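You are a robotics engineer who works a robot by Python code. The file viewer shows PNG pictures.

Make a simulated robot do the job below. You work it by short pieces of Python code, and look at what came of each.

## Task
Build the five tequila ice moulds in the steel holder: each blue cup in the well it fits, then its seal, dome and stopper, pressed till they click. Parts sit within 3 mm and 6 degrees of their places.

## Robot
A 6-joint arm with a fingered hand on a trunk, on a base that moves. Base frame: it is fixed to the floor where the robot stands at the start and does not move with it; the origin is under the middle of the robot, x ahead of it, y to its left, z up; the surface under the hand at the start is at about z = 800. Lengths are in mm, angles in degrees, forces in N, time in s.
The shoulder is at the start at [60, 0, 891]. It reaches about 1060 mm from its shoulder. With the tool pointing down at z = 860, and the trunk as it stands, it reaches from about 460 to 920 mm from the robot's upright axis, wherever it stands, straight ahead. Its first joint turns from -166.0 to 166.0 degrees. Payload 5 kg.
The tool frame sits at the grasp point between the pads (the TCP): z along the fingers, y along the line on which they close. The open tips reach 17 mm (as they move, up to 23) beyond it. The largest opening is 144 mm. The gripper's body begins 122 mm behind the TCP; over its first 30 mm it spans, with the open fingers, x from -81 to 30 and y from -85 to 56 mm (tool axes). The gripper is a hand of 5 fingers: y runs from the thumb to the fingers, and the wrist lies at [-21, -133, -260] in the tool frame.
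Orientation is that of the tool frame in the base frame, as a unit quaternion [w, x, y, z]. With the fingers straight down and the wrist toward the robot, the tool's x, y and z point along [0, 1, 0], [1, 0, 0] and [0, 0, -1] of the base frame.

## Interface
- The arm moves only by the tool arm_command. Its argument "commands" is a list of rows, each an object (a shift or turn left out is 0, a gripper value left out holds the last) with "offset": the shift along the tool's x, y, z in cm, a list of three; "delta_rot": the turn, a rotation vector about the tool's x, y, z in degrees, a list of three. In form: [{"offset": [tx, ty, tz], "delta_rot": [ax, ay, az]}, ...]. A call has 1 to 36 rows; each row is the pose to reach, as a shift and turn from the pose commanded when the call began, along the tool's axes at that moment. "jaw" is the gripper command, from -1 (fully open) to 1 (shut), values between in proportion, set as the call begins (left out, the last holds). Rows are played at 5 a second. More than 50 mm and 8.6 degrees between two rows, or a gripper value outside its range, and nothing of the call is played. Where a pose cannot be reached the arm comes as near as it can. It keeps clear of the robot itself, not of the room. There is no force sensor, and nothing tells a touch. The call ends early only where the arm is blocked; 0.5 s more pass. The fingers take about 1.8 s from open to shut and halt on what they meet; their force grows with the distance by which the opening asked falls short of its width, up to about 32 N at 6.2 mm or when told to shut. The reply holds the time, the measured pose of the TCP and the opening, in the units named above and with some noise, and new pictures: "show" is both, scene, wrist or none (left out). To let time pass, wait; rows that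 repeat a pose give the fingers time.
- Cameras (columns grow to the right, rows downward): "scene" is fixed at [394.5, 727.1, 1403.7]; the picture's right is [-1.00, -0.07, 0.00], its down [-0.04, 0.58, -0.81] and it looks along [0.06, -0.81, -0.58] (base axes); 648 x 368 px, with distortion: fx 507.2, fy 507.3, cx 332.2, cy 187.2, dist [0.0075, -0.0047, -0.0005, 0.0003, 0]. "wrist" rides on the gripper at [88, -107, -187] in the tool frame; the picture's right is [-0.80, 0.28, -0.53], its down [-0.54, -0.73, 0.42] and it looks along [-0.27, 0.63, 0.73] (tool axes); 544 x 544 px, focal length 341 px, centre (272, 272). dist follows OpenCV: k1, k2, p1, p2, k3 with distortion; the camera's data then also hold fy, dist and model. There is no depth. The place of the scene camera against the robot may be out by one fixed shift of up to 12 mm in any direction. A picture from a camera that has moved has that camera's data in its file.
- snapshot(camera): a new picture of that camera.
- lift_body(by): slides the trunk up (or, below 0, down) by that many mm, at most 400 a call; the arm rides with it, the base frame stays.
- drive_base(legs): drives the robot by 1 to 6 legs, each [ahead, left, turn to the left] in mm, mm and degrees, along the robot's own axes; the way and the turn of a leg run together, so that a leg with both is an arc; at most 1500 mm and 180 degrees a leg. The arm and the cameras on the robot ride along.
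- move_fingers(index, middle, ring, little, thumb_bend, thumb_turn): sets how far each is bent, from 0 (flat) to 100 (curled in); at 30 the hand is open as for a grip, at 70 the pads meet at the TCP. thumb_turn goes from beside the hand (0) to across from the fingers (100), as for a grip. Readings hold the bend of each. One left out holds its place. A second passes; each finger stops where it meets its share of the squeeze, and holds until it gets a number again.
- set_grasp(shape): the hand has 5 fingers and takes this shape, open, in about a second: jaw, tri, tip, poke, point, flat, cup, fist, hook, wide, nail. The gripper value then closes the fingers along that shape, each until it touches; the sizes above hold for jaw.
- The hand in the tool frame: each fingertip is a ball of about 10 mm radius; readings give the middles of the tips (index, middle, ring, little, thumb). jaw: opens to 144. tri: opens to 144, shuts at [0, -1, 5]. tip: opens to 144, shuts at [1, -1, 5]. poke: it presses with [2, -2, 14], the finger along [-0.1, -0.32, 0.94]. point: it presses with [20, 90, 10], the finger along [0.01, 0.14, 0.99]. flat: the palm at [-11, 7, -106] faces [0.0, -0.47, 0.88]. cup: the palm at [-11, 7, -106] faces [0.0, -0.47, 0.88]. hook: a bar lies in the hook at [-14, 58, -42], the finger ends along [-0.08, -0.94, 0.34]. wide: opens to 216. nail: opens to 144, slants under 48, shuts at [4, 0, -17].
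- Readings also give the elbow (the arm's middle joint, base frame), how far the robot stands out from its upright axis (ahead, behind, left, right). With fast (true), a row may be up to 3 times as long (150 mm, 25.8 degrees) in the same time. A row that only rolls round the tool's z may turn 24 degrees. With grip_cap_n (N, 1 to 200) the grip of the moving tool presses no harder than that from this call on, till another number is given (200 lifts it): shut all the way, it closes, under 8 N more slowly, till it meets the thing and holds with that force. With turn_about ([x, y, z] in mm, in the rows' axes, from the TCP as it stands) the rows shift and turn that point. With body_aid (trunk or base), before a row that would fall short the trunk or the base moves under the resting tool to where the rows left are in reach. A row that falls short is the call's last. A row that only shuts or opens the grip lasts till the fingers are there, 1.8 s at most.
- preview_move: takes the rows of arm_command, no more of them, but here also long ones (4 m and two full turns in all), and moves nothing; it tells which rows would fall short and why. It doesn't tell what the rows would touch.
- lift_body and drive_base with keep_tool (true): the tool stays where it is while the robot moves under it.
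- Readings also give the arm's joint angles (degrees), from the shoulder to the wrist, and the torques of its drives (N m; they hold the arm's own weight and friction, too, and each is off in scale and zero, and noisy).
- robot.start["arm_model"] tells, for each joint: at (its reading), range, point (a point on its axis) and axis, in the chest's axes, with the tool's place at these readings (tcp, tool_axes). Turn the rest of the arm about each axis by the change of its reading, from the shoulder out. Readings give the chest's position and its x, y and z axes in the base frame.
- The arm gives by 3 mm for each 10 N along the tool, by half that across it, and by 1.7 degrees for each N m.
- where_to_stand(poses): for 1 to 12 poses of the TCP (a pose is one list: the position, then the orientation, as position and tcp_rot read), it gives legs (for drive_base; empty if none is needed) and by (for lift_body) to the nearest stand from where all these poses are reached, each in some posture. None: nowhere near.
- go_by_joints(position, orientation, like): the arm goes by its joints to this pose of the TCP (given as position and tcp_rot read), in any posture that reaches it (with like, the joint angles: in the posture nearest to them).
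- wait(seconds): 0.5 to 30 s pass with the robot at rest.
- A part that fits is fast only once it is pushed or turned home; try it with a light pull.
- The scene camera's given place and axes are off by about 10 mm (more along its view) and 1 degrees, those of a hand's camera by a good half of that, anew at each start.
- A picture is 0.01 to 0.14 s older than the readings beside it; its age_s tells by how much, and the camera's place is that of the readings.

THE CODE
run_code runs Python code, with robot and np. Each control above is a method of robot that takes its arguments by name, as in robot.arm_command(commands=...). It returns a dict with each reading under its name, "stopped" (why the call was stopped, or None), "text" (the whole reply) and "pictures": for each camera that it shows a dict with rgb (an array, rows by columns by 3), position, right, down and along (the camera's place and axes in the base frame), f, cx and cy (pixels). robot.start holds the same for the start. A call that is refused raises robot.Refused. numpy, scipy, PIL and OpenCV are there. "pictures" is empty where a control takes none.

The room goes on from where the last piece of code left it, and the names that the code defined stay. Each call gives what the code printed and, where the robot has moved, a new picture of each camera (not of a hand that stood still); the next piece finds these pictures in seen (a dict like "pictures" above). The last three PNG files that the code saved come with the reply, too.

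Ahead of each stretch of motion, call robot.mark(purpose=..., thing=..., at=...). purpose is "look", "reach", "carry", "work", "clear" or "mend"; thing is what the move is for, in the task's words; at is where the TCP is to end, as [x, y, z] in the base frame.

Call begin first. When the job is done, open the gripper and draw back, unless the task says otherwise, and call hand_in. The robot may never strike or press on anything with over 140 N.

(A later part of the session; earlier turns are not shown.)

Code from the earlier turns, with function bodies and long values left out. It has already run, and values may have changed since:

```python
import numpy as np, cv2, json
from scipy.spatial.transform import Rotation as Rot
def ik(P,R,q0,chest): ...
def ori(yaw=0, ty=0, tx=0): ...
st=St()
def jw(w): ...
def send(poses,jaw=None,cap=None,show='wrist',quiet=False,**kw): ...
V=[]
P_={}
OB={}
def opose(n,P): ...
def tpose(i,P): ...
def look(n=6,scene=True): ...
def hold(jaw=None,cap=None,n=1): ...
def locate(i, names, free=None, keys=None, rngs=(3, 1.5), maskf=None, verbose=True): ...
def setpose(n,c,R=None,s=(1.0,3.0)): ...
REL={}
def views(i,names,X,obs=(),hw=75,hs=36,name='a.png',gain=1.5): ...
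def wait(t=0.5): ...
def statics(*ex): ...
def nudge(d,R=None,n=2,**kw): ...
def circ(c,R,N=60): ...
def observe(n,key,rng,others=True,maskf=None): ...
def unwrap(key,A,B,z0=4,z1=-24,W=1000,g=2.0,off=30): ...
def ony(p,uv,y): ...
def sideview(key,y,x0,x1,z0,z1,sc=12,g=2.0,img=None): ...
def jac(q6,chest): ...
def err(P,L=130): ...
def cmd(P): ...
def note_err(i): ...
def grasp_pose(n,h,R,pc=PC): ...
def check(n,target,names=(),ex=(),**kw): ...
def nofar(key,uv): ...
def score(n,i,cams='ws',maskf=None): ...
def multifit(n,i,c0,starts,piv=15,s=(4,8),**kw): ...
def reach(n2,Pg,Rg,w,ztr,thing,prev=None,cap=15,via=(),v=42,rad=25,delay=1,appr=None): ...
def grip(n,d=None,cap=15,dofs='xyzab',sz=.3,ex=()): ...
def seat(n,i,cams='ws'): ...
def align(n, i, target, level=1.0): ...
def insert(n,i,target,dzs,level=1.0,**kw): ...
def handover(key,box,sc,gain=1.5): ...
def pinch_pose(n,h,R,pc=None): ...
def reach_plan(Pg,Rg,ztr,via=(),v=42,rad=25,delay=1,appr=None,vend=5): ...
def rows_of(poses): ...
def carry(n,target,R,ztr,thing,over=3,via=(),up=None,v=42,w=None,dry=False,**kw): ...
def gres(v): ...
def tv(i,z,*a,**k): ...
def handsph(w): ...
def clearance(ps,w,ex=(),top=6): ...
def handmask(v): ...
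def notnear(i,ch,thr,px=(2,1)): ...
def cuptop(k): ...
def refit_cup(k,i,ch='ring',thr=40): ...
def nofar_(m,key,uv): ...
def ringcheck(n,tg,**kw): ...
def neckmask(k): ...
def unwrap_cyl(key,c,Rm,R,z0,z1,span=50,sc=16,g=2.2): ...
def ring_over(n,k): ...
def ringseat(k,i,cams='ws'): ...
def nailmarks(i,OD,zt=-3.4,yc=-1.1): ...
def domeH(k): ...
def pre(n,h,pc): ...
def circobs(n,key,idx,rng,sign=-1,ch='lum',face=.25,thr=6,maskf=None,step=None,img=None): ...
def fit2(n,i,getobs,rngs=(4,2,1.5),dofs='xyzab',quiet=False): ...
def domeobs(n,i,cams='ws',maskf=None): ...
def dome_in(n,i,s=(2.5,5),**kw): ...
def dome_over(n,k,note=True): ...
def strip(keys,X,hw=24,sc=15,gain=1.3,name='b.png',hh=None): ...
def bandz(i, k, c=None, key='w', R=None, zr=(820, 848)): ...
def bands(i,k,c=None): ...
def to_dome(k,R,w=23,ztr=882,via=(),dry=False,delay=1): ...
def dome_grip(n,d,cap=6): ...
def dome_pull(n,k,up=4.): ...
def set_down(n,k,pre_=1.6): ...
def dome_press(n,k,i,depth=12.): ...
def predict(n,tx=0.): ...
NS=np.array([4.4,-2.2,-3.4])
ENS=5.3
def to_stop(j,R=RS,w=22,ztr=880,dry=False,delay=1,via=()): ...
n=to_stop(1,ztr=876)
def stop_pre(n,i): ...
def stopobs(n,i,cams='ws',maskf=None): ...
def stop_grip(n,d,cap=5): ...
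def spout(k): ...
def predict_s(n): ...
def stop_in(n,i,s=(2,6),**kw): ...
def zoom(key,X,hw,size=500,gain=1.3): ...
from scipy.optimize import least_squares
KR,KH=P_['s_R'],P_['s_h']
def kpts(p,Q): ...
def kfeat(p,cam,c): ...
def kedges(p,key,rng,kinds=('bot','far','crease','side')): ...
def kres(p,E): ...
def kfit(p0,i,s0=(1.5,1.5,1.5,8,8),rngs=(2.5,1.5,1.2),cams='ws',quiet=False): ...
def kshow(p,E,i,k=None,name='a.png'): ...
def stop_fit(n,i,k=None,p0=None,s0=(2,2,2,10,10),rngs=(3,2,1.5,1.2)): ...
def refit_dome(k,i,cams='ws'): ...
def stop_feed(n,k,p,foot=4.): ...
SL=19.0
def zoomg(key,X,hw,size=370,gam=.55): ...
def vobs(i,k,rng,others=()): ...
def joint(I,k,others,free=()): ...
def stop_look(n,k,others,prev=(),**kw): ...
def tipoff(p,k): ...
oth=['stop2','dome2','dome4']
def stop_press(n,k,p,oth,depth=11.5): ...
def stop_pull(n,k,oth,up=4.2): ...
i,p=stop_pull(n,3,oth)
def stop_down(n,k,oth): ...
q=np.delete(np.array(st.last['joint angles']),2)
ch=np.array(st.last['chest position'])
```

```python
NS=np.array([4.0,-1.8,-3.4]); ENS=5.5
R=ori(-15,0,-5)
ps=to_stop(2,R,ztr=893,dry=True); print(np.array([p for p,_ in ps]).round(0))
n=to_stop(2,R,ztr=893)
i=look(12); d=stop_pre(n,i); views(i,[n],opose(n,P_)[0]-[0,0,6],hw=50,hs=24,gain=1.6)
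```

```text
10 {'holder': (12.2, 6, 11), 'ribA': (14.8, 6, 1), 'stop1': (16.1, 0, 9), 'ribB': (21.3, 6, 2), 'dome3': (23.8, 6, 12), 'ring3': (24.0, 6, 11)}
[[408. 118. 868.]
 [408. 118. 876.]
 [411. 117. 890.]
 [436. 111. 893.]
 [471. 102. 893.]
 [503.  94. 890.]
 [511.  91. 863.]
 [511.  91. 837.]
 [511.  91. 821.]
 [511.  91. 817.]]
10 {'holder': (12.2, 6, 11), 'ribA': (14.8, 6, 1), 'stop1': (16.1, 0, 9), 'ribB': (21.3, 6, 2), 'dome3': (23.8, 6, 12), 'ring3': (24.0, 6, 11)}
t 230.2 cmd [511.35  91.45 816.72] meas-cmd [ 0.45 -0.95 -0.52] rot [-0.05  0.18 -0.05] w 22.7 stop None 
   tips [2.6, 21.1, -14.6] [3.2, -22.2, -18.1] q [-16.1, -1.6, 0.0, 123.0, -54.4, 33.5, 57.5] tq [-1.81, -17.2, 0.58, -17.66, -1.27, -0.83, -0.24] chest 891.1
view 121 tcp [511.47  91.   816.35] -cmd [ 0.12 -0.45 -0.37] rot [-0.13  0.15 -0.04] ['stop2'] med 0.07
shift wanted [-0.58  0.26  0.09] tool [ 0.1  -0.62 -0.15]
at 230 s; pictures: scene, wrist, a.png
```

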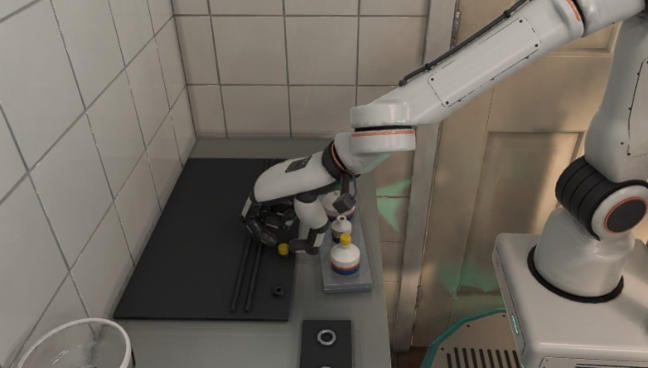

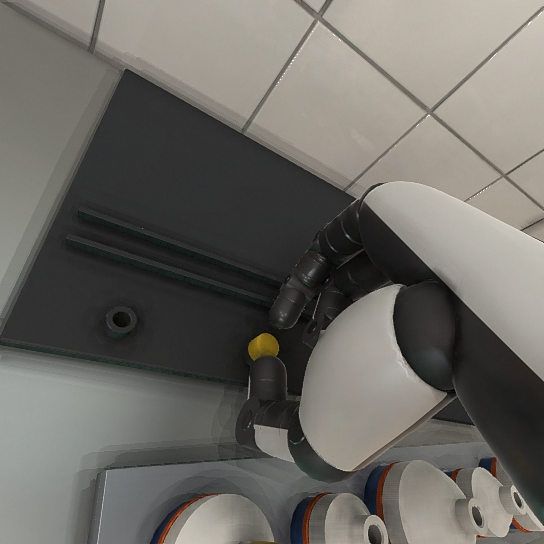

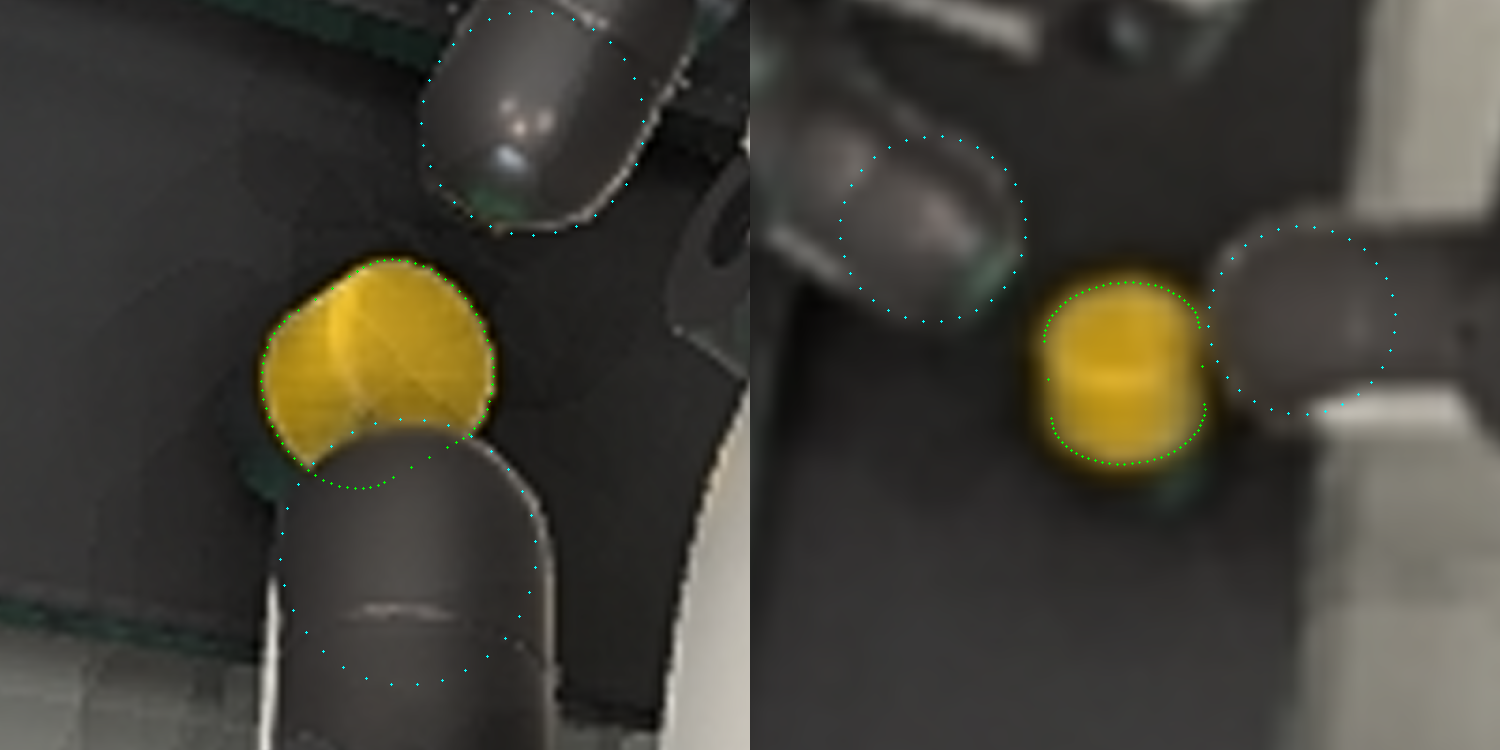

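```python
RP=ori(0,0,-8.5)
def stop_grip(n,d,i0,cap=5):
    if np.linalg.norm(d)>1.: send([(st.P+d,st.R)],quiet=True)
    hold(jaw=1,cap=cap)
    i=look(10); c=opose(n,P_)[0]
    if np.linalg.norm(d)<=1.:
        Pt,Rt=tpose(i0,P_); dP=Pt-V[i]['Pm']; dr=np.degrees(Rot.from_matrix(Rt@V[i]['Rm'].T).as_rotvec())
        for j in range(3): P_['v%d_%d'%(i,j)]=dP[j]; P_['v%d_%d'%(i,j+3)]=dr[j]
    else: locate(i,statics())
    REL[n]=(np.zeros(3),np.eye(3)); p=stop_fit(n,i,None,p0=np.r_[c+[0,0,.2],0,0],s0=(.7,.7,.2,3,3),rngs=(2,1.5,1.2)); return i
def stop_carry(n,k,ztr,over=3.,R=RP,via=()):
    r=REL[n][0]; REL[n]=(np.array([r[0]+.3,-1.2,-6.6]),R.T)
    ps=carry(n,spout(k)+[0,0,SL],R,ztr,'stopper %s'%n[-1],over=over,rad=22,v=34,dry=True,via=via); print(np.array([q for q,_ in ps]).round(0))
    assert min(v[0] for v in clearance(ps,9,[n]).values())>8
    carry(n,spout(k)+[0,0,SL],R,ztr,'stopper %s'%n[-1],over=over,rad=22,v=34,via=via)
i=stop_grip(n,d,i)
assert 7<st.last['width']<12.5
stop_carry(n,1,884)
oth=['dome3','stop3','dome2','dome4']
i,p=stop_look(n,1,oth); note_err(i)
```

```text
t 231.5 cmd [511.35  91.45 816.72] meas-cmd [ 0.35 -0.45  1.48] rot [-0.07  0.02 -0.05] w 10.7 stop None 
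   tips [5.0, 13.8, -17.5] [2.8, -16.5, -17.5] q [-16.1, -1.7, 0.0, 122.9, -54.4, 33.6, 57.4] tq [-1.76, -15.79, 0.09, -16.68, -1.01, -0.55, -0.37] chest 891.1
knob [509.96  96.4  825.19   0.41  -0.28] sd [0.16 0.15 0.24 0.49 0.98] tip [510.06  96.53 806.19] sd [0.27 0.19] 
    {'wbot': (14, 0.0, 0.1), 'wfar': (12, 0.06, 0.29), 'wcrease': (7, 0.0, 0.18), 'wside': (9, 0.01, 0.07), 'sbot': (4, 0.15, 0.14), 'sfar': (5, -0.2, 0.23), 'screase': (6, 0.25, 0.14), 'sside': (8, -0.29, 0.56)}
   rel [ 4.79 -2.08 -9.07] 
9 {'dome1': (17.4, 8, 9), 'holder': (21.3, 0, 11), 'ribA': (22.8, 0, 1), 'dome3': (29.5, 0, 11), 'ribB': (29.7, 0, 2), 'stop1': (29.9, 0, 13)}
[[511.  91. 824.]
 [511.  91. 841.]
 [511.  91. 869.]
 [497.  85. 884.]
 [470.  74. 887.]
 [442.  62. 888.]
 [420.  53. 889.]
 [417.  52. 879.]
 [417.  52. 875.]]
9 {'dome1': (17.4, 8, 9), 'holder': (21.3, 0, 11), 'ribA': (22.8, 0, 1), 'dome3': (29.5, 0, 11), 'ribB': (29.7, 0, 2), 'stop1': (29.9, 0, 13)}
t 233.8 cmd [417.05  51.63 874.99] meas-cmd [-0.65 -1.53  0.41] rot [-0.01  0.06  0.16] w 7.8 stop None 
   tips [3.9, 14.6, -15.1] [2.8, -16.5, -17.5] q [-6.0, -26.0, 0.0, 137.3, -17.5, 27.5, 6.8] tq [-2.26, -7.43, 0.66, -18.29, -0.29, -1.68, -0.31] chest 891.1
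123 tcp-cmd [-1.15 -1.19  0.19] [('dome1', 'w', 38, 0.19), ('dome1', 'w', 20, 0.1), ('dome1', 's', 41, 0.14), ('dome1', 's', 8, 0.1), ('dome1', 'w', 8, 0.36), ('dome3', 'w', 51, 0.07), ('dome4', 'w', 95, 0.2)]
spout [413.79  56.18 859.33] []
knob [414.14  55.16 881.1   -0.1    0.39] sd [0.17 0.13 0.22 0.61 0.9 ] tip [414.01  55.13 862.1 ] sd [0.29 0.16] 
    {'wbot': (14, 0.06, 0.1), 'wfar': (15, 0.09, 0.42), 'wcrease': (8, 0.02, 0.28), 'wside': (9, -0.1, 0.08), 'sbot': (4, 0.48, 0.56), 'sfar': (4, 0.0, 0.13), 'screase': (7, 0.11, 0.11), 'sside': (8, 0.15, 0.19)}
   rel [ 4.73 -0.87 -6.11] ('tip - spout', array([ 0.22, -1.05,  2.76]), 'knob foot - spout', array([ 0.27, -1.04, 10.47]))
at 234 s; pictures: scene, wrist, a.png
```

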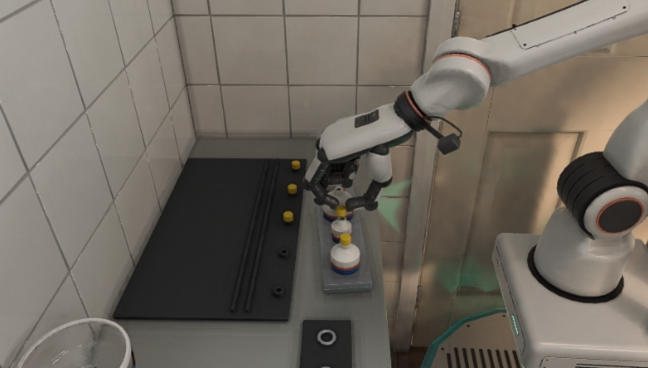

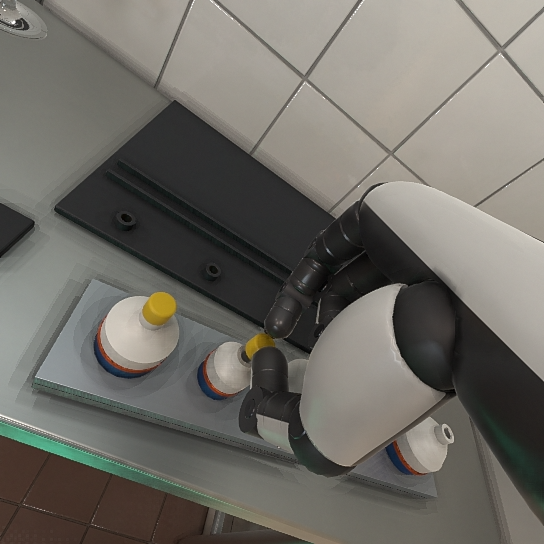

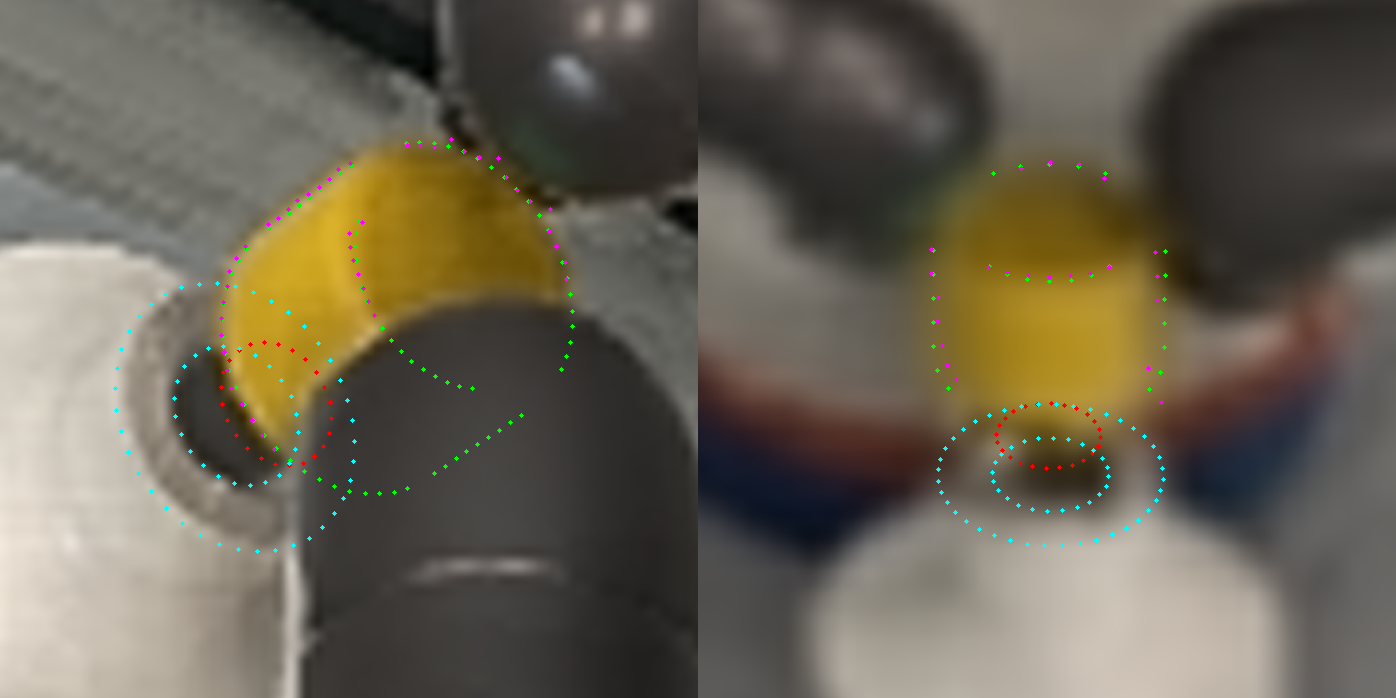

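```python
def stop_enter(n,k,i,p,oth,tol=.42):
    for t in range(3):
        d=tipoff(p,k)
        if np.hypot(d[0],d[1])<tol and d[2]<3.5: break
        if t==2: print('not centred'); return i,p,False
        P=st.P+[-d[0],-d[1],min(0,1.2-d[2])]; robot.mark(purpose='carry',thing='stopper %s'%n[-1],at=[float(x) for x in P])
        send([(P,st.R)],quiet=True); i,p=stop_look(n,k,oth,prev=[i])
    ax=kpts(p,np.array([[0,0,-1.]]))[0]-p[:3]; P0=st.P-[d[0]*.7,d[1]*.7,0]; P=P0+[ax[0]*2.5,ax[1]*2.5,-d[2]-3.4]
    robot.mark(purpose='carry',thing='stopper %s'%n[-1],at=[float(x) for x in P])
    send([(P0+[0,0,-d[2]-.6],st.R),(P,st.R)]); i,p=stop_look(n,k,oth)
    return i,p,tipoff(p,k)[2]<-2
i,p,ok=stop_enter(n,1,i,p,oth); print(ok)
```

```text
123 tcp-cmd [-1.12 -1.19  0.18] [('dome1', 'w', 38, 0.2), ('dome1', 'w', 20, 0.1), ('dome1', 's', 42, 0.14), ('dome1', 's', 8, 0.1), ('dome1', 'w', 8, 0.35), ('dome3', 'w', 51, 0.08), ('dome4', 'w', 95, 0.2)]
124 tcp-cmd [-0.89 -1.56 -0.31] [('dome1', 'w', 27, 0.09), ('dome1', 'w', 21, 0.1), ('dome1', 's', 40, 0.16), ('dome1', 's', 8, 0.1), ('dome3', 'w', 53, 0.08), ('dome4', 'w', 93, 0.17)]
spout [413.86  56.17 859.33] []
knob [413.35  56.32 880.13  -0.09   0.72] sd [0.19 0.13 0.23 0.64 0.91] tip [413.11  56.29 861.13] sd [0.28 0.19] 
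    {'wbot': (14, 0.15, 0.15), 'wfar': (15, 0.2, 0.37), 'wcrease': (8, -0.01, 0.29), 'wside': (9, -0.12, 0.07), 'sbot': (4, 0.31, 0.22), 'sfar': (5, -0.29, 0.21), 'screase': (7, 0.38, 0.11), 'sside': (8, 0.13, 0.31)}
   rel [ 5.19 -1.54 -7.31] ('tip - spout', array([-0.75,  0.12,  1.8 ]), 'knob foot - spout', array([-0.65,  0.13,  9.51]))
124 tcp-cmd [-0.83 -1.57 -0.32] [('dome1', 'w', 27, 0.12), ('dome1', 'w', 21, 0.1), ('dome1', 's', 40, 0.17), ('dome1', 's', 9, 0.1), ('dome3', 'w', 53, 0.08), ('dome4', 'w', 93, 0.16)]
125 tcp-cmd [-1.46 -0.96 -0.03] [('dome1', 'w', 27, 0.11), ('dome1', 'w', 18, 0.1), ('dome1', 's', 37, 0.19), ('dome1', 's', 9, 0.1), ('dome3', 'w', 53, 0.05), ('dome4', 'w', 96, 0.2)]
spout [413.93  56.16 859.34] []
knob [414.11  56.5  879.03  -0.4    0.7 ] sd [0.19 0.13 0.24 0.62 0.89] tip [413.88  56.37 860.03] sd [0.3  0.18] 
    {'wbot': (13, 0.1, 0.14), 'wfar': (15, 0.1, 0.36), 'wcrease': (8, -0.01, 0.22), 'wside': (9, -0.11, 0.08), 'sbot': (3, 0.1, 0.23), 'sfar': (4, -0.14, 0.12), 'screase': (7, 0.19, 0.08), 'sside': (10, 0.38, 0.22)}
   rel [ 4.9  -1.07 -6.47] ('tip - spout', array([-0.04,  0.21,  0.69]), 'knob foot - spout', array([0.05, 0.26, 8.4 ]))
t 235.6 cmd [417.58  52.4  868.73] meas-cmd [ 0.02 -1.8   1.87] rot [-0.01  0.06  0.16] w 7.8 stop None 
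   tips [3.9, 14.6, -15.1] [2.8, -16.5, -17.5] q [-6.1, -25.5, 0.0, 137.7, -17.9, 26.5, 7.8] tq [-1.78, -7.44, 0.73, -19.07, -0.29, -1.91, -0.32] chest 891.1
126 tcp-cmd [-1.16 -1.23  0.6 ] [('dome1', 'w', 26, 0.12), ('dome1', 'w', 19, 0.12), ('dome1', 's', 31, 0.19), ('dome1', 's', 8, 0.1), ('dome3', 'w', 54, 0.04), ('dome4', 'w', 93, 0.18)]
spout [414.12  55.93 859.36] []
knob [414.88  55.79 874.99   0.17   0.75] sd [0.17 0.11 0.19 0.59 0.85] tip [414.63  55.84 855.99] sd [0.25 0.17] 
    {'wbot': (12, 0.26, 0.3), 'wfar': (15, 0.11, 0.36), 'wcrease': (8, 0.01, 0.21), 'wside': (9, -0.03, 0.08), 'sbot': (4, -0.12, 0.07), 'sfar': (5, 0.09, 0.24), 'screase': (6, -0.1, 0.1), 'sside': (8, -0.01, 0.34)}
   rel [ 4.62 -0.68 -5.83] ('tip - spout', array([ 0.51, -0.08, -3.37]), 'knob foot - spout', array([ 0.62, -0.11,  4.34]))
True
at 236 s; pictures: scene, wrist, a.png
```

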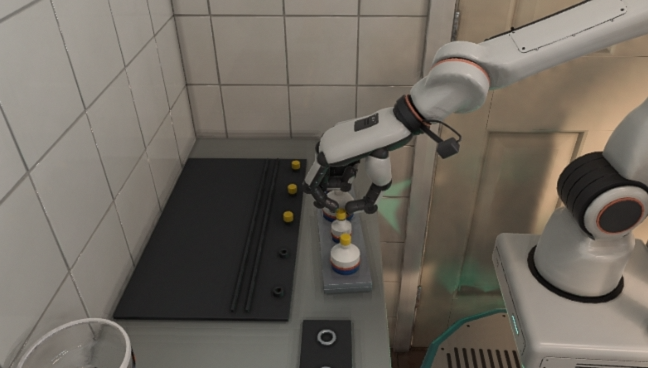

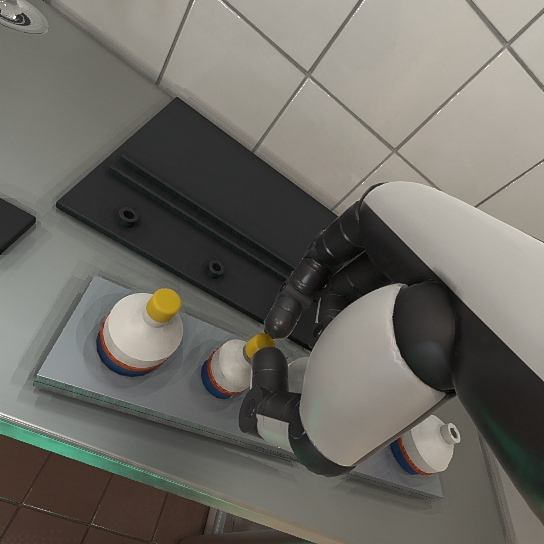

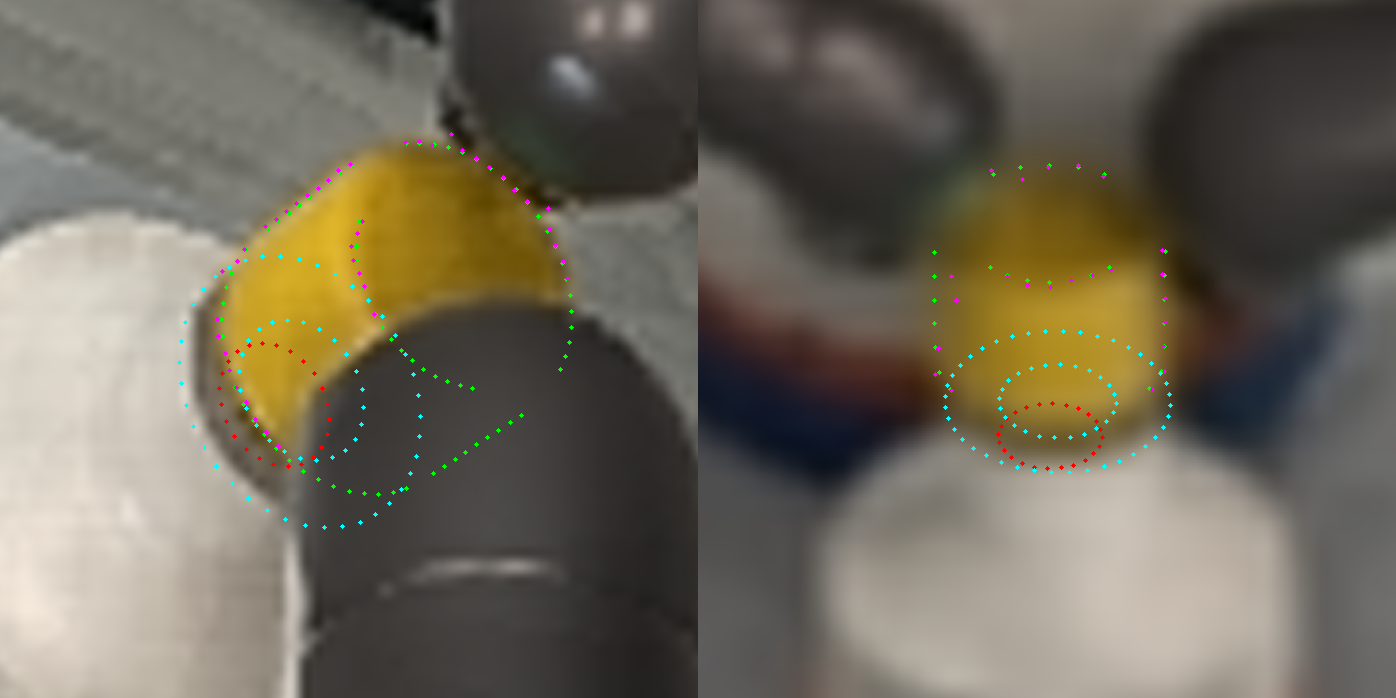

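```python
def flush(p,k): 
    f=kpts(p,np.array([[0,0,-KH]]))[0]-spout(k); return f[2]<1.3 and np.hypot(p[3],p[4])<4
p[:3]+=np.array([-.3,.25,.55])   # depth along the hand camera's ray: mean of the four views
i,p=stop_press(n,1,p,oth)
if flush(p,1): i,p=stop_pull(n,1,oth,up=3.5)
```

```text
t 236.8 cmd [416.62  52.99 852.34] meas-cmd [ 2.58 -0.69  9.66] rot [ 0.16 -0.43  0.09] w 12.1 stop None 
   tips [5.0, 12.5, -18.1] [3.4, -18.9, -18.1] q [-6.1, -25.1, 0.0, 138.8, -17.9, 24.1, 9.3] tq [-3.06, 0.31, 0.21, -9.0, -0.08, 0.26, -0.53] chest 889.8
127 tcp-cmd [ 0.82 -1.39  9.7 ] [('dome1', 'w', 24, 0.14), ('dome1', 'w', 14, 0.1), ('dome1', 's', 32, 0.13), ('dome1', 's', 8, 0.3), ('dome3', 'w', 57, 0.11), ('dome4', 'w', 96, 0.17)]
spout [414.05  56.53 859.33] []
knob [414.73  56.67 870.69  -0.91   1.12] sd [0.17 0.11 0.2  0.56 0.81] tip [414.36  56.37 851.7 ] sd [0.25 0.17] 
    {'wbot': (12, 0.14, 0.09), 'wfar': (17, 0.1, 0.24), 'wcrease': (9, -0.06, 0.09), 'wside': (9, -0.03, 0.1), 'sbot': (4, 0.22, 0.39), 'sfar': (5, 0.16, 0.2), 'screase': (7, 0.32, 0.12), 'sside': (10, -0.09, 0.27)}
   rel [ 5.1  -1.33 -8.95] ('tip - spout', array([ 0.31, -0.16, -7.63]), 'knob foot - spout', array([ 0.46, -0.04,  0.08]))
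t 237.9 cmd [417.11  52.29 867.34] meas-cmd [-1.41 -1.29  0.86] rot [0.07 0.14 0.17] w 8.2 stop None 
   tips [3.3, 14.0, -15.7] [3.2, -17.2, -17.7] q [-6.2, -25.5, 0.0, 138.1, -18.1, 26.1, 8.3] tq [-2.11, -7.25, 0.43, -19.41, -0.24, -1.83, -0.31] chest 890.3
view 128 tcp [415.59  51.51 866.89] -cmd [-1.52 -0.78 -0.45] rot [0.04 0.13 0.06] ['dome3', 'dome4'] med 0.15
dome1 at [414.25  55.81 833.64] tilt [-0.8 -0.2] sd [0.27 0.31 0.35 1.28 0.99] [('w', 21, 0.01, 0.05), ('w', 11, -0.01, 0.09), ('s', 30, 0.17, 0.17), ('s', 9, 0.1, 0.19)]
dome rose 1.091123735926658
128  | w: seal/cup edge 827.9 dome edge 833.2 gap 5.3 | s: seal/cup edge 826.8 dome edge 845.5 gap 18.7
knob [413.87  56.55 872.66  -1.89   0.33] sd [0.17 0.13 0.21 0.63 0.91] tip [413.76  55.93 853.67] sd [0.29 0.17] 
    {'wbot': (14, 0.21, 0.12), 'wfar': (14, 0.13, 0.25), 'wcrease': (8, 0.04, 0.31), 'wside': (9, -0.11, 0.15), 'sbot': (4, -0.04, 0.21), 'sfar': (4, 0.32, 0.37), 'screase': (7, 0.02, 0.12), 'sside': (10, -0.2, 0.26)}
   rel [ 5.05 -0.86 -5.96] ('tip - spout', array([-0.39, -0.26, -6.79]), 'knob foot - spout', array([-0.35, -0.  ,  0.92]))
at 238 s; pictures: scene, wrist, a.png, b.png
```

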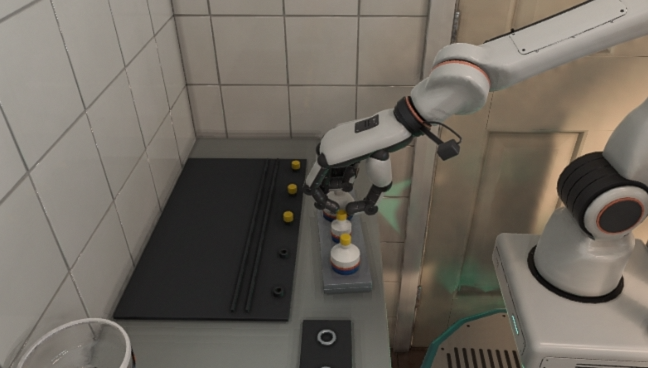

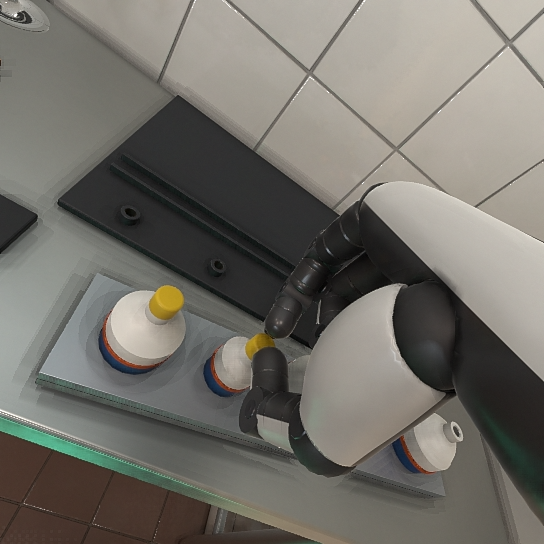

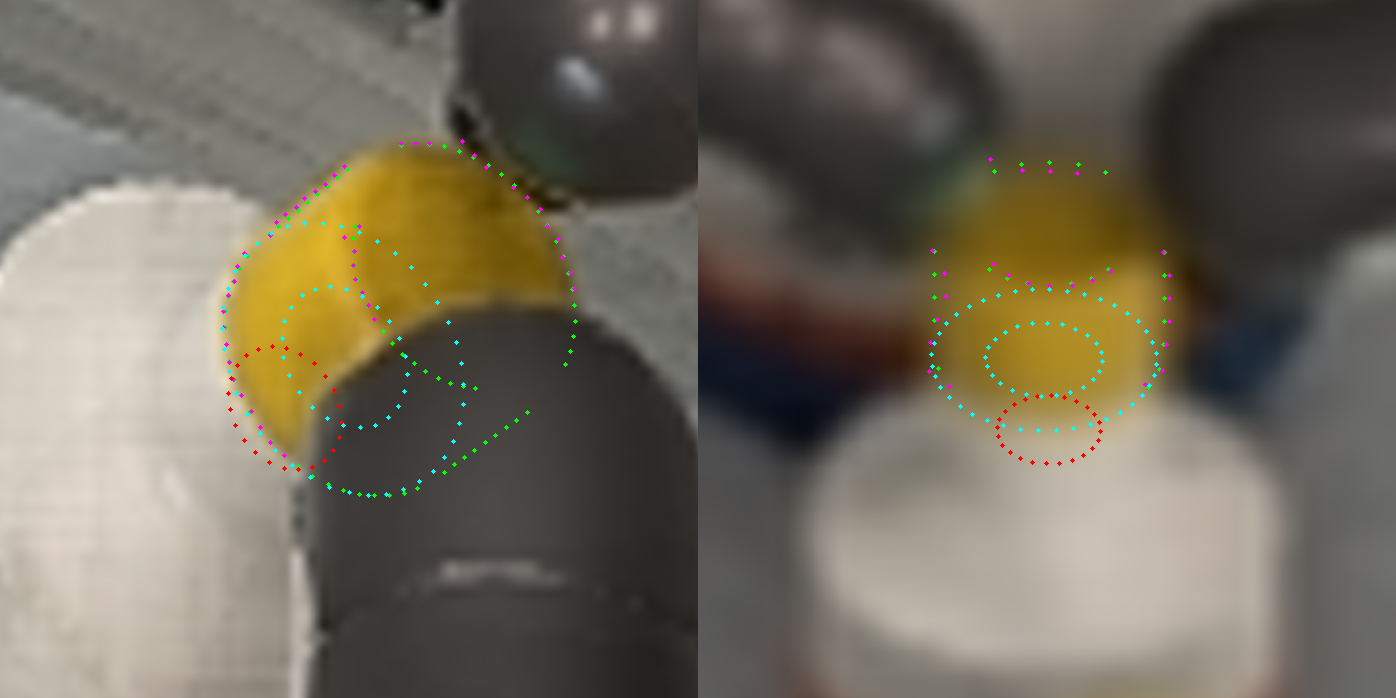

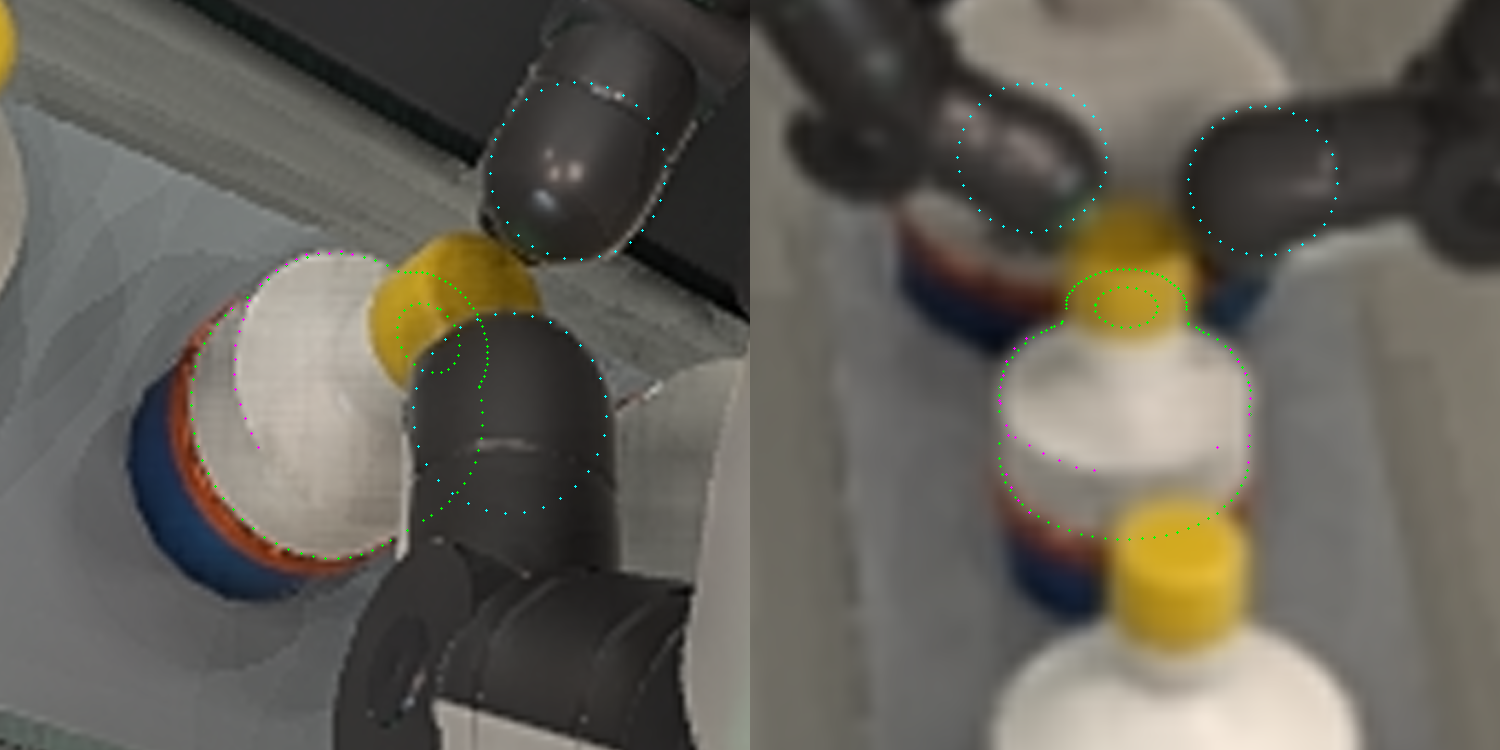

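```python
def pull_look(n,k,oth):
    i=look(16); locate(i,oth); m='dome%d'%k; c=opose(m,P_)[0]; f=notnear(i,'stop',25,px=(3,2))
    setpose(m,c+[0,0,1.2],None,(2.5,3)); ob=fit2(m,i,domeobs(m,i,maskf=f),rngs=(5,3,2,1.5)); print('dome rose',opose(m,P_)[0][2]-832.55); bands(i,k,opose(m,P_)[0])
    p=stop_fit(n,i,k,p0=np.r_[spout(k)+[0,0,KH+.4],0,0]); views(i,[m],spout(k)-[0,0,12],ob,hw=65,hs=30,name='a.png',gain=1.1); return i,p
send([(st.P+[0.2,0,2.5],st.R)])
i,p=pull_look(n,1,oth)
```

```text
t 238.6 cmd [417.31  52.29 869.84] meas-cmd [-0.01 -0.89  0.56] rot [-0.01  0.07  0.08] w 8.2 stop None 
   tips [3.3, 14.0, -15.7] [3.2, -17.2, -17.7] q [-6.1, -25.6, 0.0, 137.7, -17.9, 26.6, 7.8] tq [-2.52, -7.02, 0.49, -19.85, -0.29, -1.74, -0.25] chest 890.4
view 129 tcp [416.27  51.12 869.76] -cmd [-1.04 -1.17 -0.08] rot [-0.03  0.08  0.01] ['dome3', 'dome4'] med 0.12
dome1 at [414.38  55.6  837.04] tilt [-0.71  0.38] sd [0.26 0.32 0.34 1.3  0.91] [('w', 20, -0.0, 0.07), ('w', 10, -0.07, 0.12), ('s', 32, 0.11, 0.14), ('s', 15, 0.18, 0.18)]
dome rose 4.492273213495082
129  | w: seal/cup edge 831.4 dome edge 836.7 gap 5.3 | s: seal/cup edge 829.2 dome edge 837.1 gap 7.9
knob [414.27  56.33 875.86  -1.7    0.1 ] sd [0.16 0.12 0.2  0.62 0.93] tip [414.23  55.77 856.87] sd [0.28 0.17] 
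    {'wbot': (14, 0.19, 0.11), 'wfar': (15, 0.19, 0.19), 'wcrease': (8, -0.03, 0.3), 'wside': (9, -0.17, 0.19), 'sbot': (4, 0.11, 0.26), 'sfar': (4, -0.11, 0.13), 'screase': (7, 0.16, 0.09), 'sside': (10, 0.14, 0.24)}
   rel [ 5.21 -1.09 -6.34] ('tip - spout', array([-0.32, -0.16, -7.  ]), 'knob foot - spout', array([-0.3 ,  0.06,  0.71]))
at 239 s; pictures: scene, wrist, a.png
```

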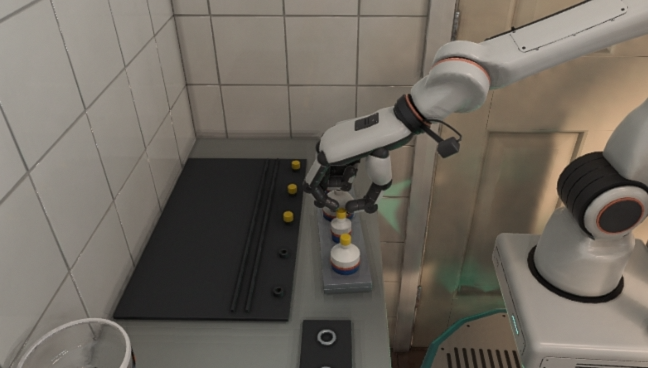

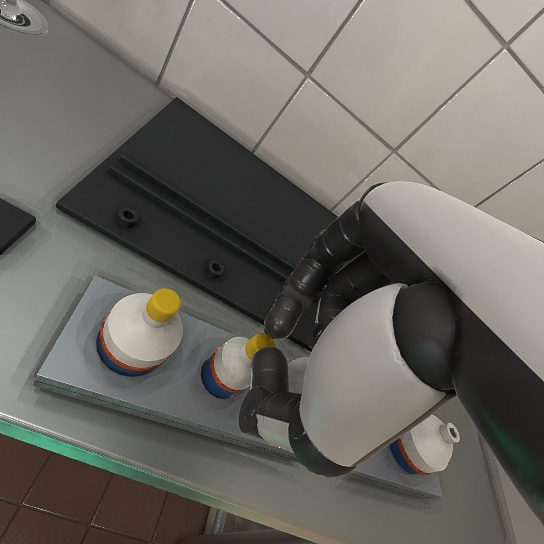

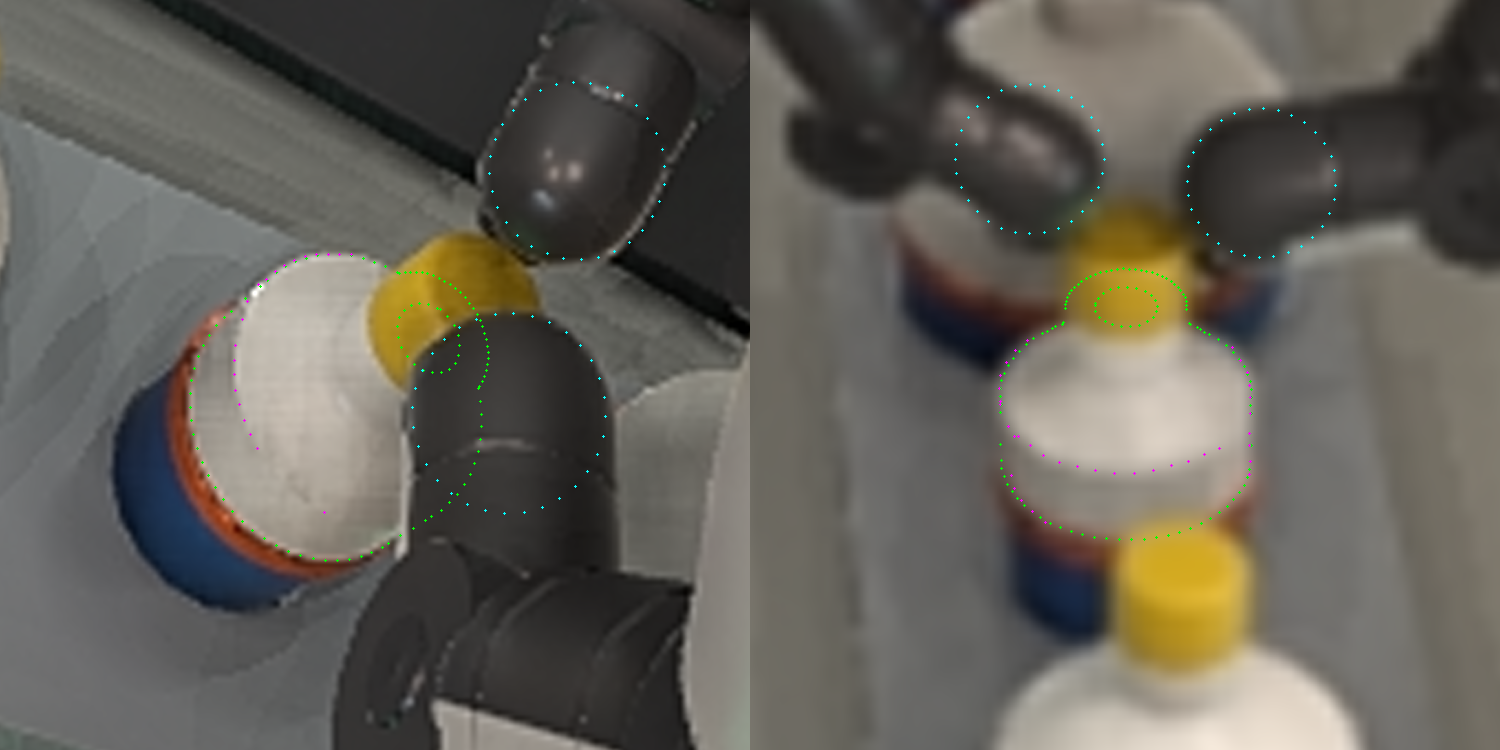

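```python
z=stop_down(n,1,oth); print(z); assert abs(z-832.7)<.9
R=ori(-36,0,-5)
ps=to_stop(3,R,ztr=892,dry=True); print(np.array([p for p,_ in ps]).round(0))
n=to_stop(3,R,ztr=892)
i=look(12); d=stop_pre(n,i); views(i,[n],opose(n,P_)[0]-[0,0,6],hw=50,hs=24,gain=1.6)
```

```text
t 239.1 cmd [417.31  52.29 864.05] meas-cmd [ 0.59 -0.79  1.75] rot [-0.09  0.14  0.16] w 8.8 stop None 
   tips [3.3, 14.0, -15.7] [3.2, -17.2, -17.7] q [-6.1, -25.3, 0.0, 138.2, -18.0, 25.7, 8.3] tq [-1.83, -5.83, 0.11, -17.42, -0.08, -1.63, -0.22] chest 890.4
view 130 tcp [416.63  51.14 865.21] -cmd [-0.69 -1.15  1.17] rot [-0.05  0.1   0.04] ['dome3', 'dome4'] med 0.13
dome1 at [414.57  55.49 832.64] tilt [-1.03  0.55] sd [0.24 0.3  0.31 1.17 0.85] [('w', 23, 0.05, 0.08), ('w', 11, -0.02, 0.1), ('s', 32, 0.11, 0.15), ('s', 9, 0.09, 0.11)]
832.6353623338688
12 {'holder': (12.6, 8, 11), 'ribA': (16.8, 8, 2), 'stop2': (21.4, 0, 9), 'ring5': (25.2, 8, 11), 'ribB': (26.7, 8, 2), 'dome5': (26.8, 8, 11)}
[[417.  52. 864.]
 [417.  52. 872.]
 [419.  51. 888.]
 [432.  45. 892.]
 [451.  35. 892.]
 [469.  26. 892.]
 [488.  16. 892.]
 [506.   7. 891.]
 [514.   3. 867.]
 [514.   3. 838.]
 [514.   3. 822.]
 [514.   3. 817.]]
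12 {'holder': (12.6, 8, 11), 'ribA': (16.8, 8, 2), 'stop2': (21.4, 0, 9), 'ring5': (25.2, 8, 11), 'ribB': (26.7, 8, 2), 'dome5': (26.8, 8, 11)}
t 242.7 cmd [513.66   3.37 816.54] meas-cmd [0.84 0.03 0.26] rot [-0.32  0.08  0.3 ] w 22.0 stop None 
   tips [2.5, 22.8, -14.6] [3.2, -22.7, -17.7] q [-10.8, 0.1, 0.0, 121.3, -62.9, 45.2, 70.2] tq [-2.21, -17.79, 0.71, -16.92, -1.76, -0.37, -0.21] chest 890.4
view 131 tcp [513.83   2.79 816.21] -cmd [ 0.17 -0.58 -0.33] rot [-0.29 -0.    0.27] ['stop3'] med 0.06
shift wanted [-0.61  0.21  0.24] tool [-0.18 -0.6  -0.3 ]
at 243 s; pictures: scene, wrist, a.png
```

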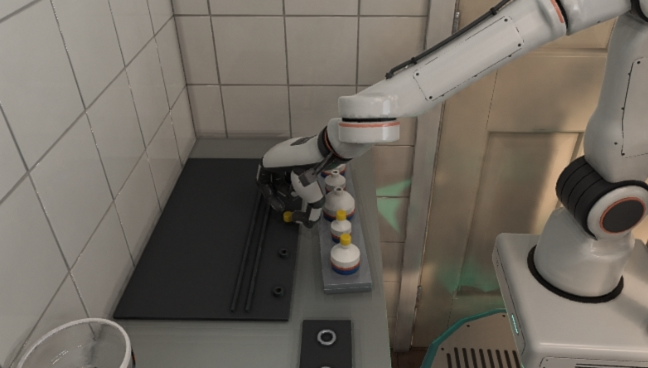

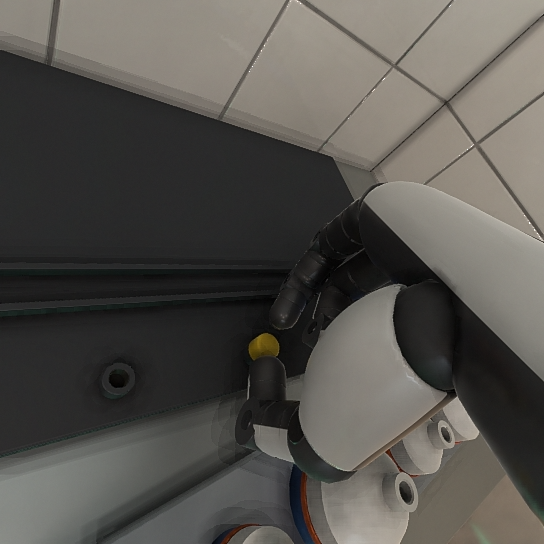

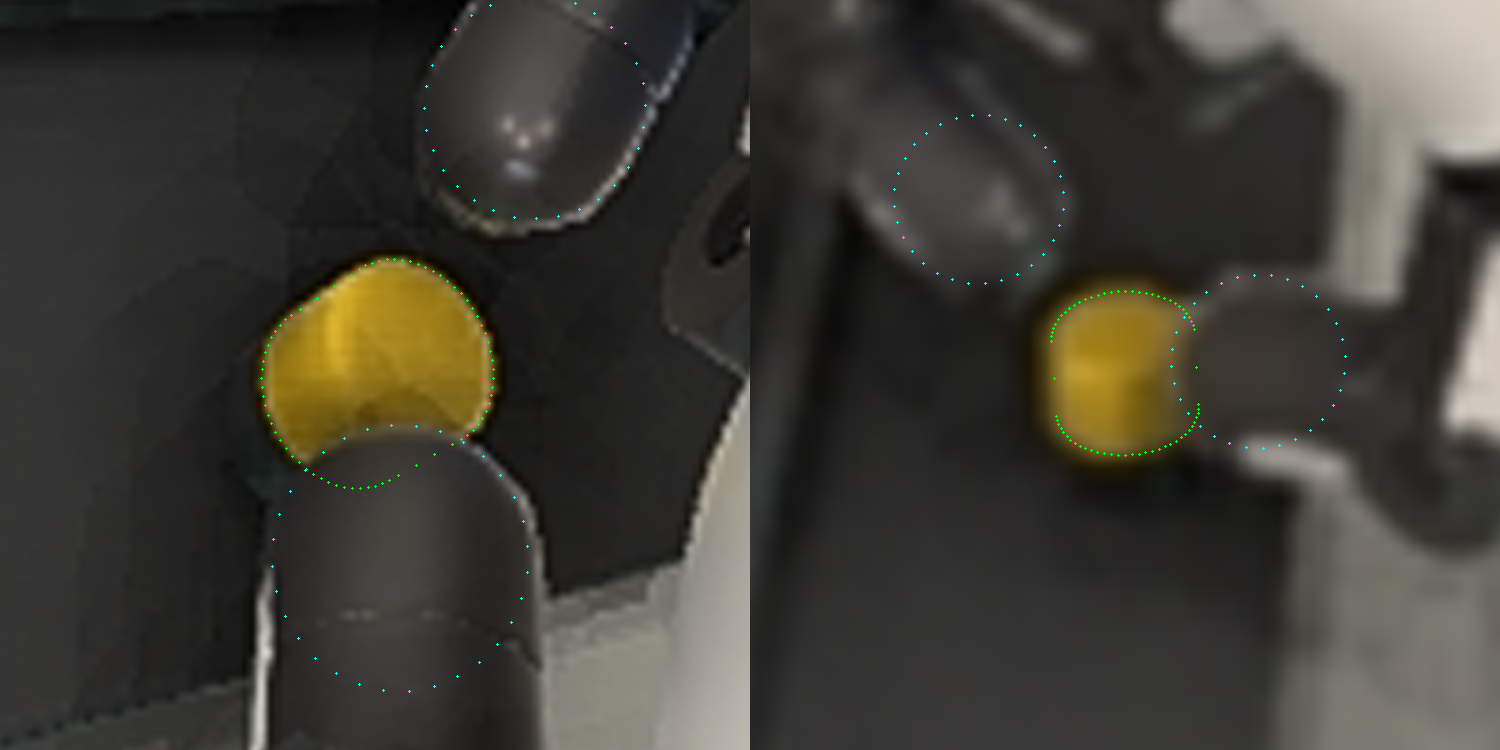

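```python
ZPRI=[None]
def kfit(p0,i,s0=(1.5,1.5,1.5,8,8),rngs=(2.5,1.5,1.2),cams='ws',quiet=False):
    p=np.array(p0,float); Pt,Rt=tpose(i,P_)
    zp=(lambda q:[(Rt[:,2]@(q[:3]-Pt)-ZPRI[0])/.2]) if ZPRI[0] is not None else (lambda q:[])
    for rng in rngs:
        E=[e for c in cams for e in kedges(p,(i,c),rng if c=='w' else max(1,rng*.55))]
        w=np.array([1/.25 if e[0][1]=='w' else 1/.5 for e in E])
        def f(q):
            r=kres(q,E)*w; r=np.sign(r)*np.sqrt(2*(np.sqrt(1+r*r)-1)); return np.r_[r,(q-p0)/np.array(s0),zp(q)]
        o=least_squares(f,p); p=o.x
    C=np.linalg.inv(o.jac.T@o.jac); r=kres(p,E)
    if not quiet: print('knob',p,'sd',np.sqrt(np.diag(C)),'\n   ',{c+k:(len(I),round(float(np.median(r[I])),2),round(float(r[I].std()),2)) for c in cams for k in ('bot','far','crease','side') for I in [[j for j,e in enumerate(E) if e[0][1]==c and e[1]==k]] if I})
    return p,E
i=stop_grip(n,d,i)
assert 7<st.last['width']<12.5
stop_carry(n,5,897,over=2.6)
oth=['dome3','dome1','stop4','dome4']; ZPRI[0]=-6.5
i,p=stop_look(n,5,oth); note_err(i)
```

```text
t 244.0 cmd [513.66   3.37 816.54] meas-cmd [ 0.24 -1.27  0.66] rot [-0.32  0.08  0.3 ] w 10.2 stop None 
   tips [5.6, 14.0, -15.0] [4.2, -17.6, -17.6] q [-10.8, 0.1, 0.0, 121.3, -62.9, 45.2, 70.1] tq [-1.77, -17.27, 0.97, -16.3, -1.56, -0.45, -0.28] chest 890.4
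knob [515.     7.86 825.48   0.34   2.31] sd [0.12 0.15 0.19 0.53 0.92] 
    {'wbot': (12, 0.03, 0.12), 'wfar': (16, -0.04, 0.27), 'wcrease': (7, 0.02, 0.12), 'wside': (9, -0.13, 0.1), 'sbot': (2, 0.14, 0.04), 'sfar': (4, -0.47, 0.39), 'screase': (4, 0.3, 0.04), 'sside': (5, -0.13, 0.04)}
   rel [ 4.76 -1.17 -9.43] 
11 {'dome5': (16.7, 10, 9), 'holder': (21.6, 0, 11), 'ribA': (24.8, 0, 2), 'ring5': (27.9, 0, 11), 'cup5': (31.0, 0, 11), 'stop4': (33.8, 0, 21)}
[[514.   3. 824.]
 [514.   3. 844.]
 [514.   3. 875.]
 [507.   2. 896.]
 [492.  -2. 898.]
 [475.  -5. 899.]
 [458.  -9. 900.]
 [442. -13. 901.]
 [428. -16. 901.]
 [426. -16. 890.]
 [426. -16. 886.]]
11 {'dome5': (16.7, 10, 9), 'holder': (21.6, 0, 11), 'ribA': (24.8, 0, 2), 'ring5': (27.9, 0, 11), 'cup5': (31.0, 0, 11), 'stop4': (33.8, 0, 21)}
t 246.7 cmd [426.01 -16.38 886.34] meas-cmd [-0.01 -0.42 -0.54] rot [ 0.09 -0.18 -0.16] w 7.0 stop None 
   tips [4.7, 12.8, -14.9] [3.5, -17.3, -17.9] q [7.8, -24.8, 0.0, 134.9, 5.8, 28.9, -24.6] tq [-2.29, -7.41, 0.61, -19.89, 0.26, -1.59, -0.17] chest 890.4
133 tcp-cmd [-0.78 -1.16  0.22] [('dome5', 'w', 32, 0.08), ('dome5', 'w', 29, 0.1), ('dome5', 's', 51, 0.13), ('dome5', 's', 13, 0.1), ('dome3', 'w', 30, 0.09), ('dome1', 'w', 42, 0.17), ('stop4', 'w', 53, 0.09)]
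spout [422.82 -11.74 871.48] []
knob [422.68 -11.72 892.63  -3.76   4.1 ] sd [0.13 0.11 0.15 0.68 0.85] 
    {'wbot': (13, 0.1, 0.19), 'wfar': (16, 0.09, 0.23), 'wcrease': (8, -0.01, 0.49), 'wside': (9, -0.11, 0.1), 'sbot': (4, 0.54, 0.35), 'sfar': (5, 0.0, 0.18), 'screase': (7, -0.0, 0.08), 'sside': (10, -0.25, 0.33)}
   rel [ 5.82 -1.62 -6.38] ('tip - spout', array([-1.49, -1.23,  2.24]), 'knob foot - spout', array([-0.94, -0.72,  9.91]))
at 247 s; pictures: scene, wrist, a.png
```

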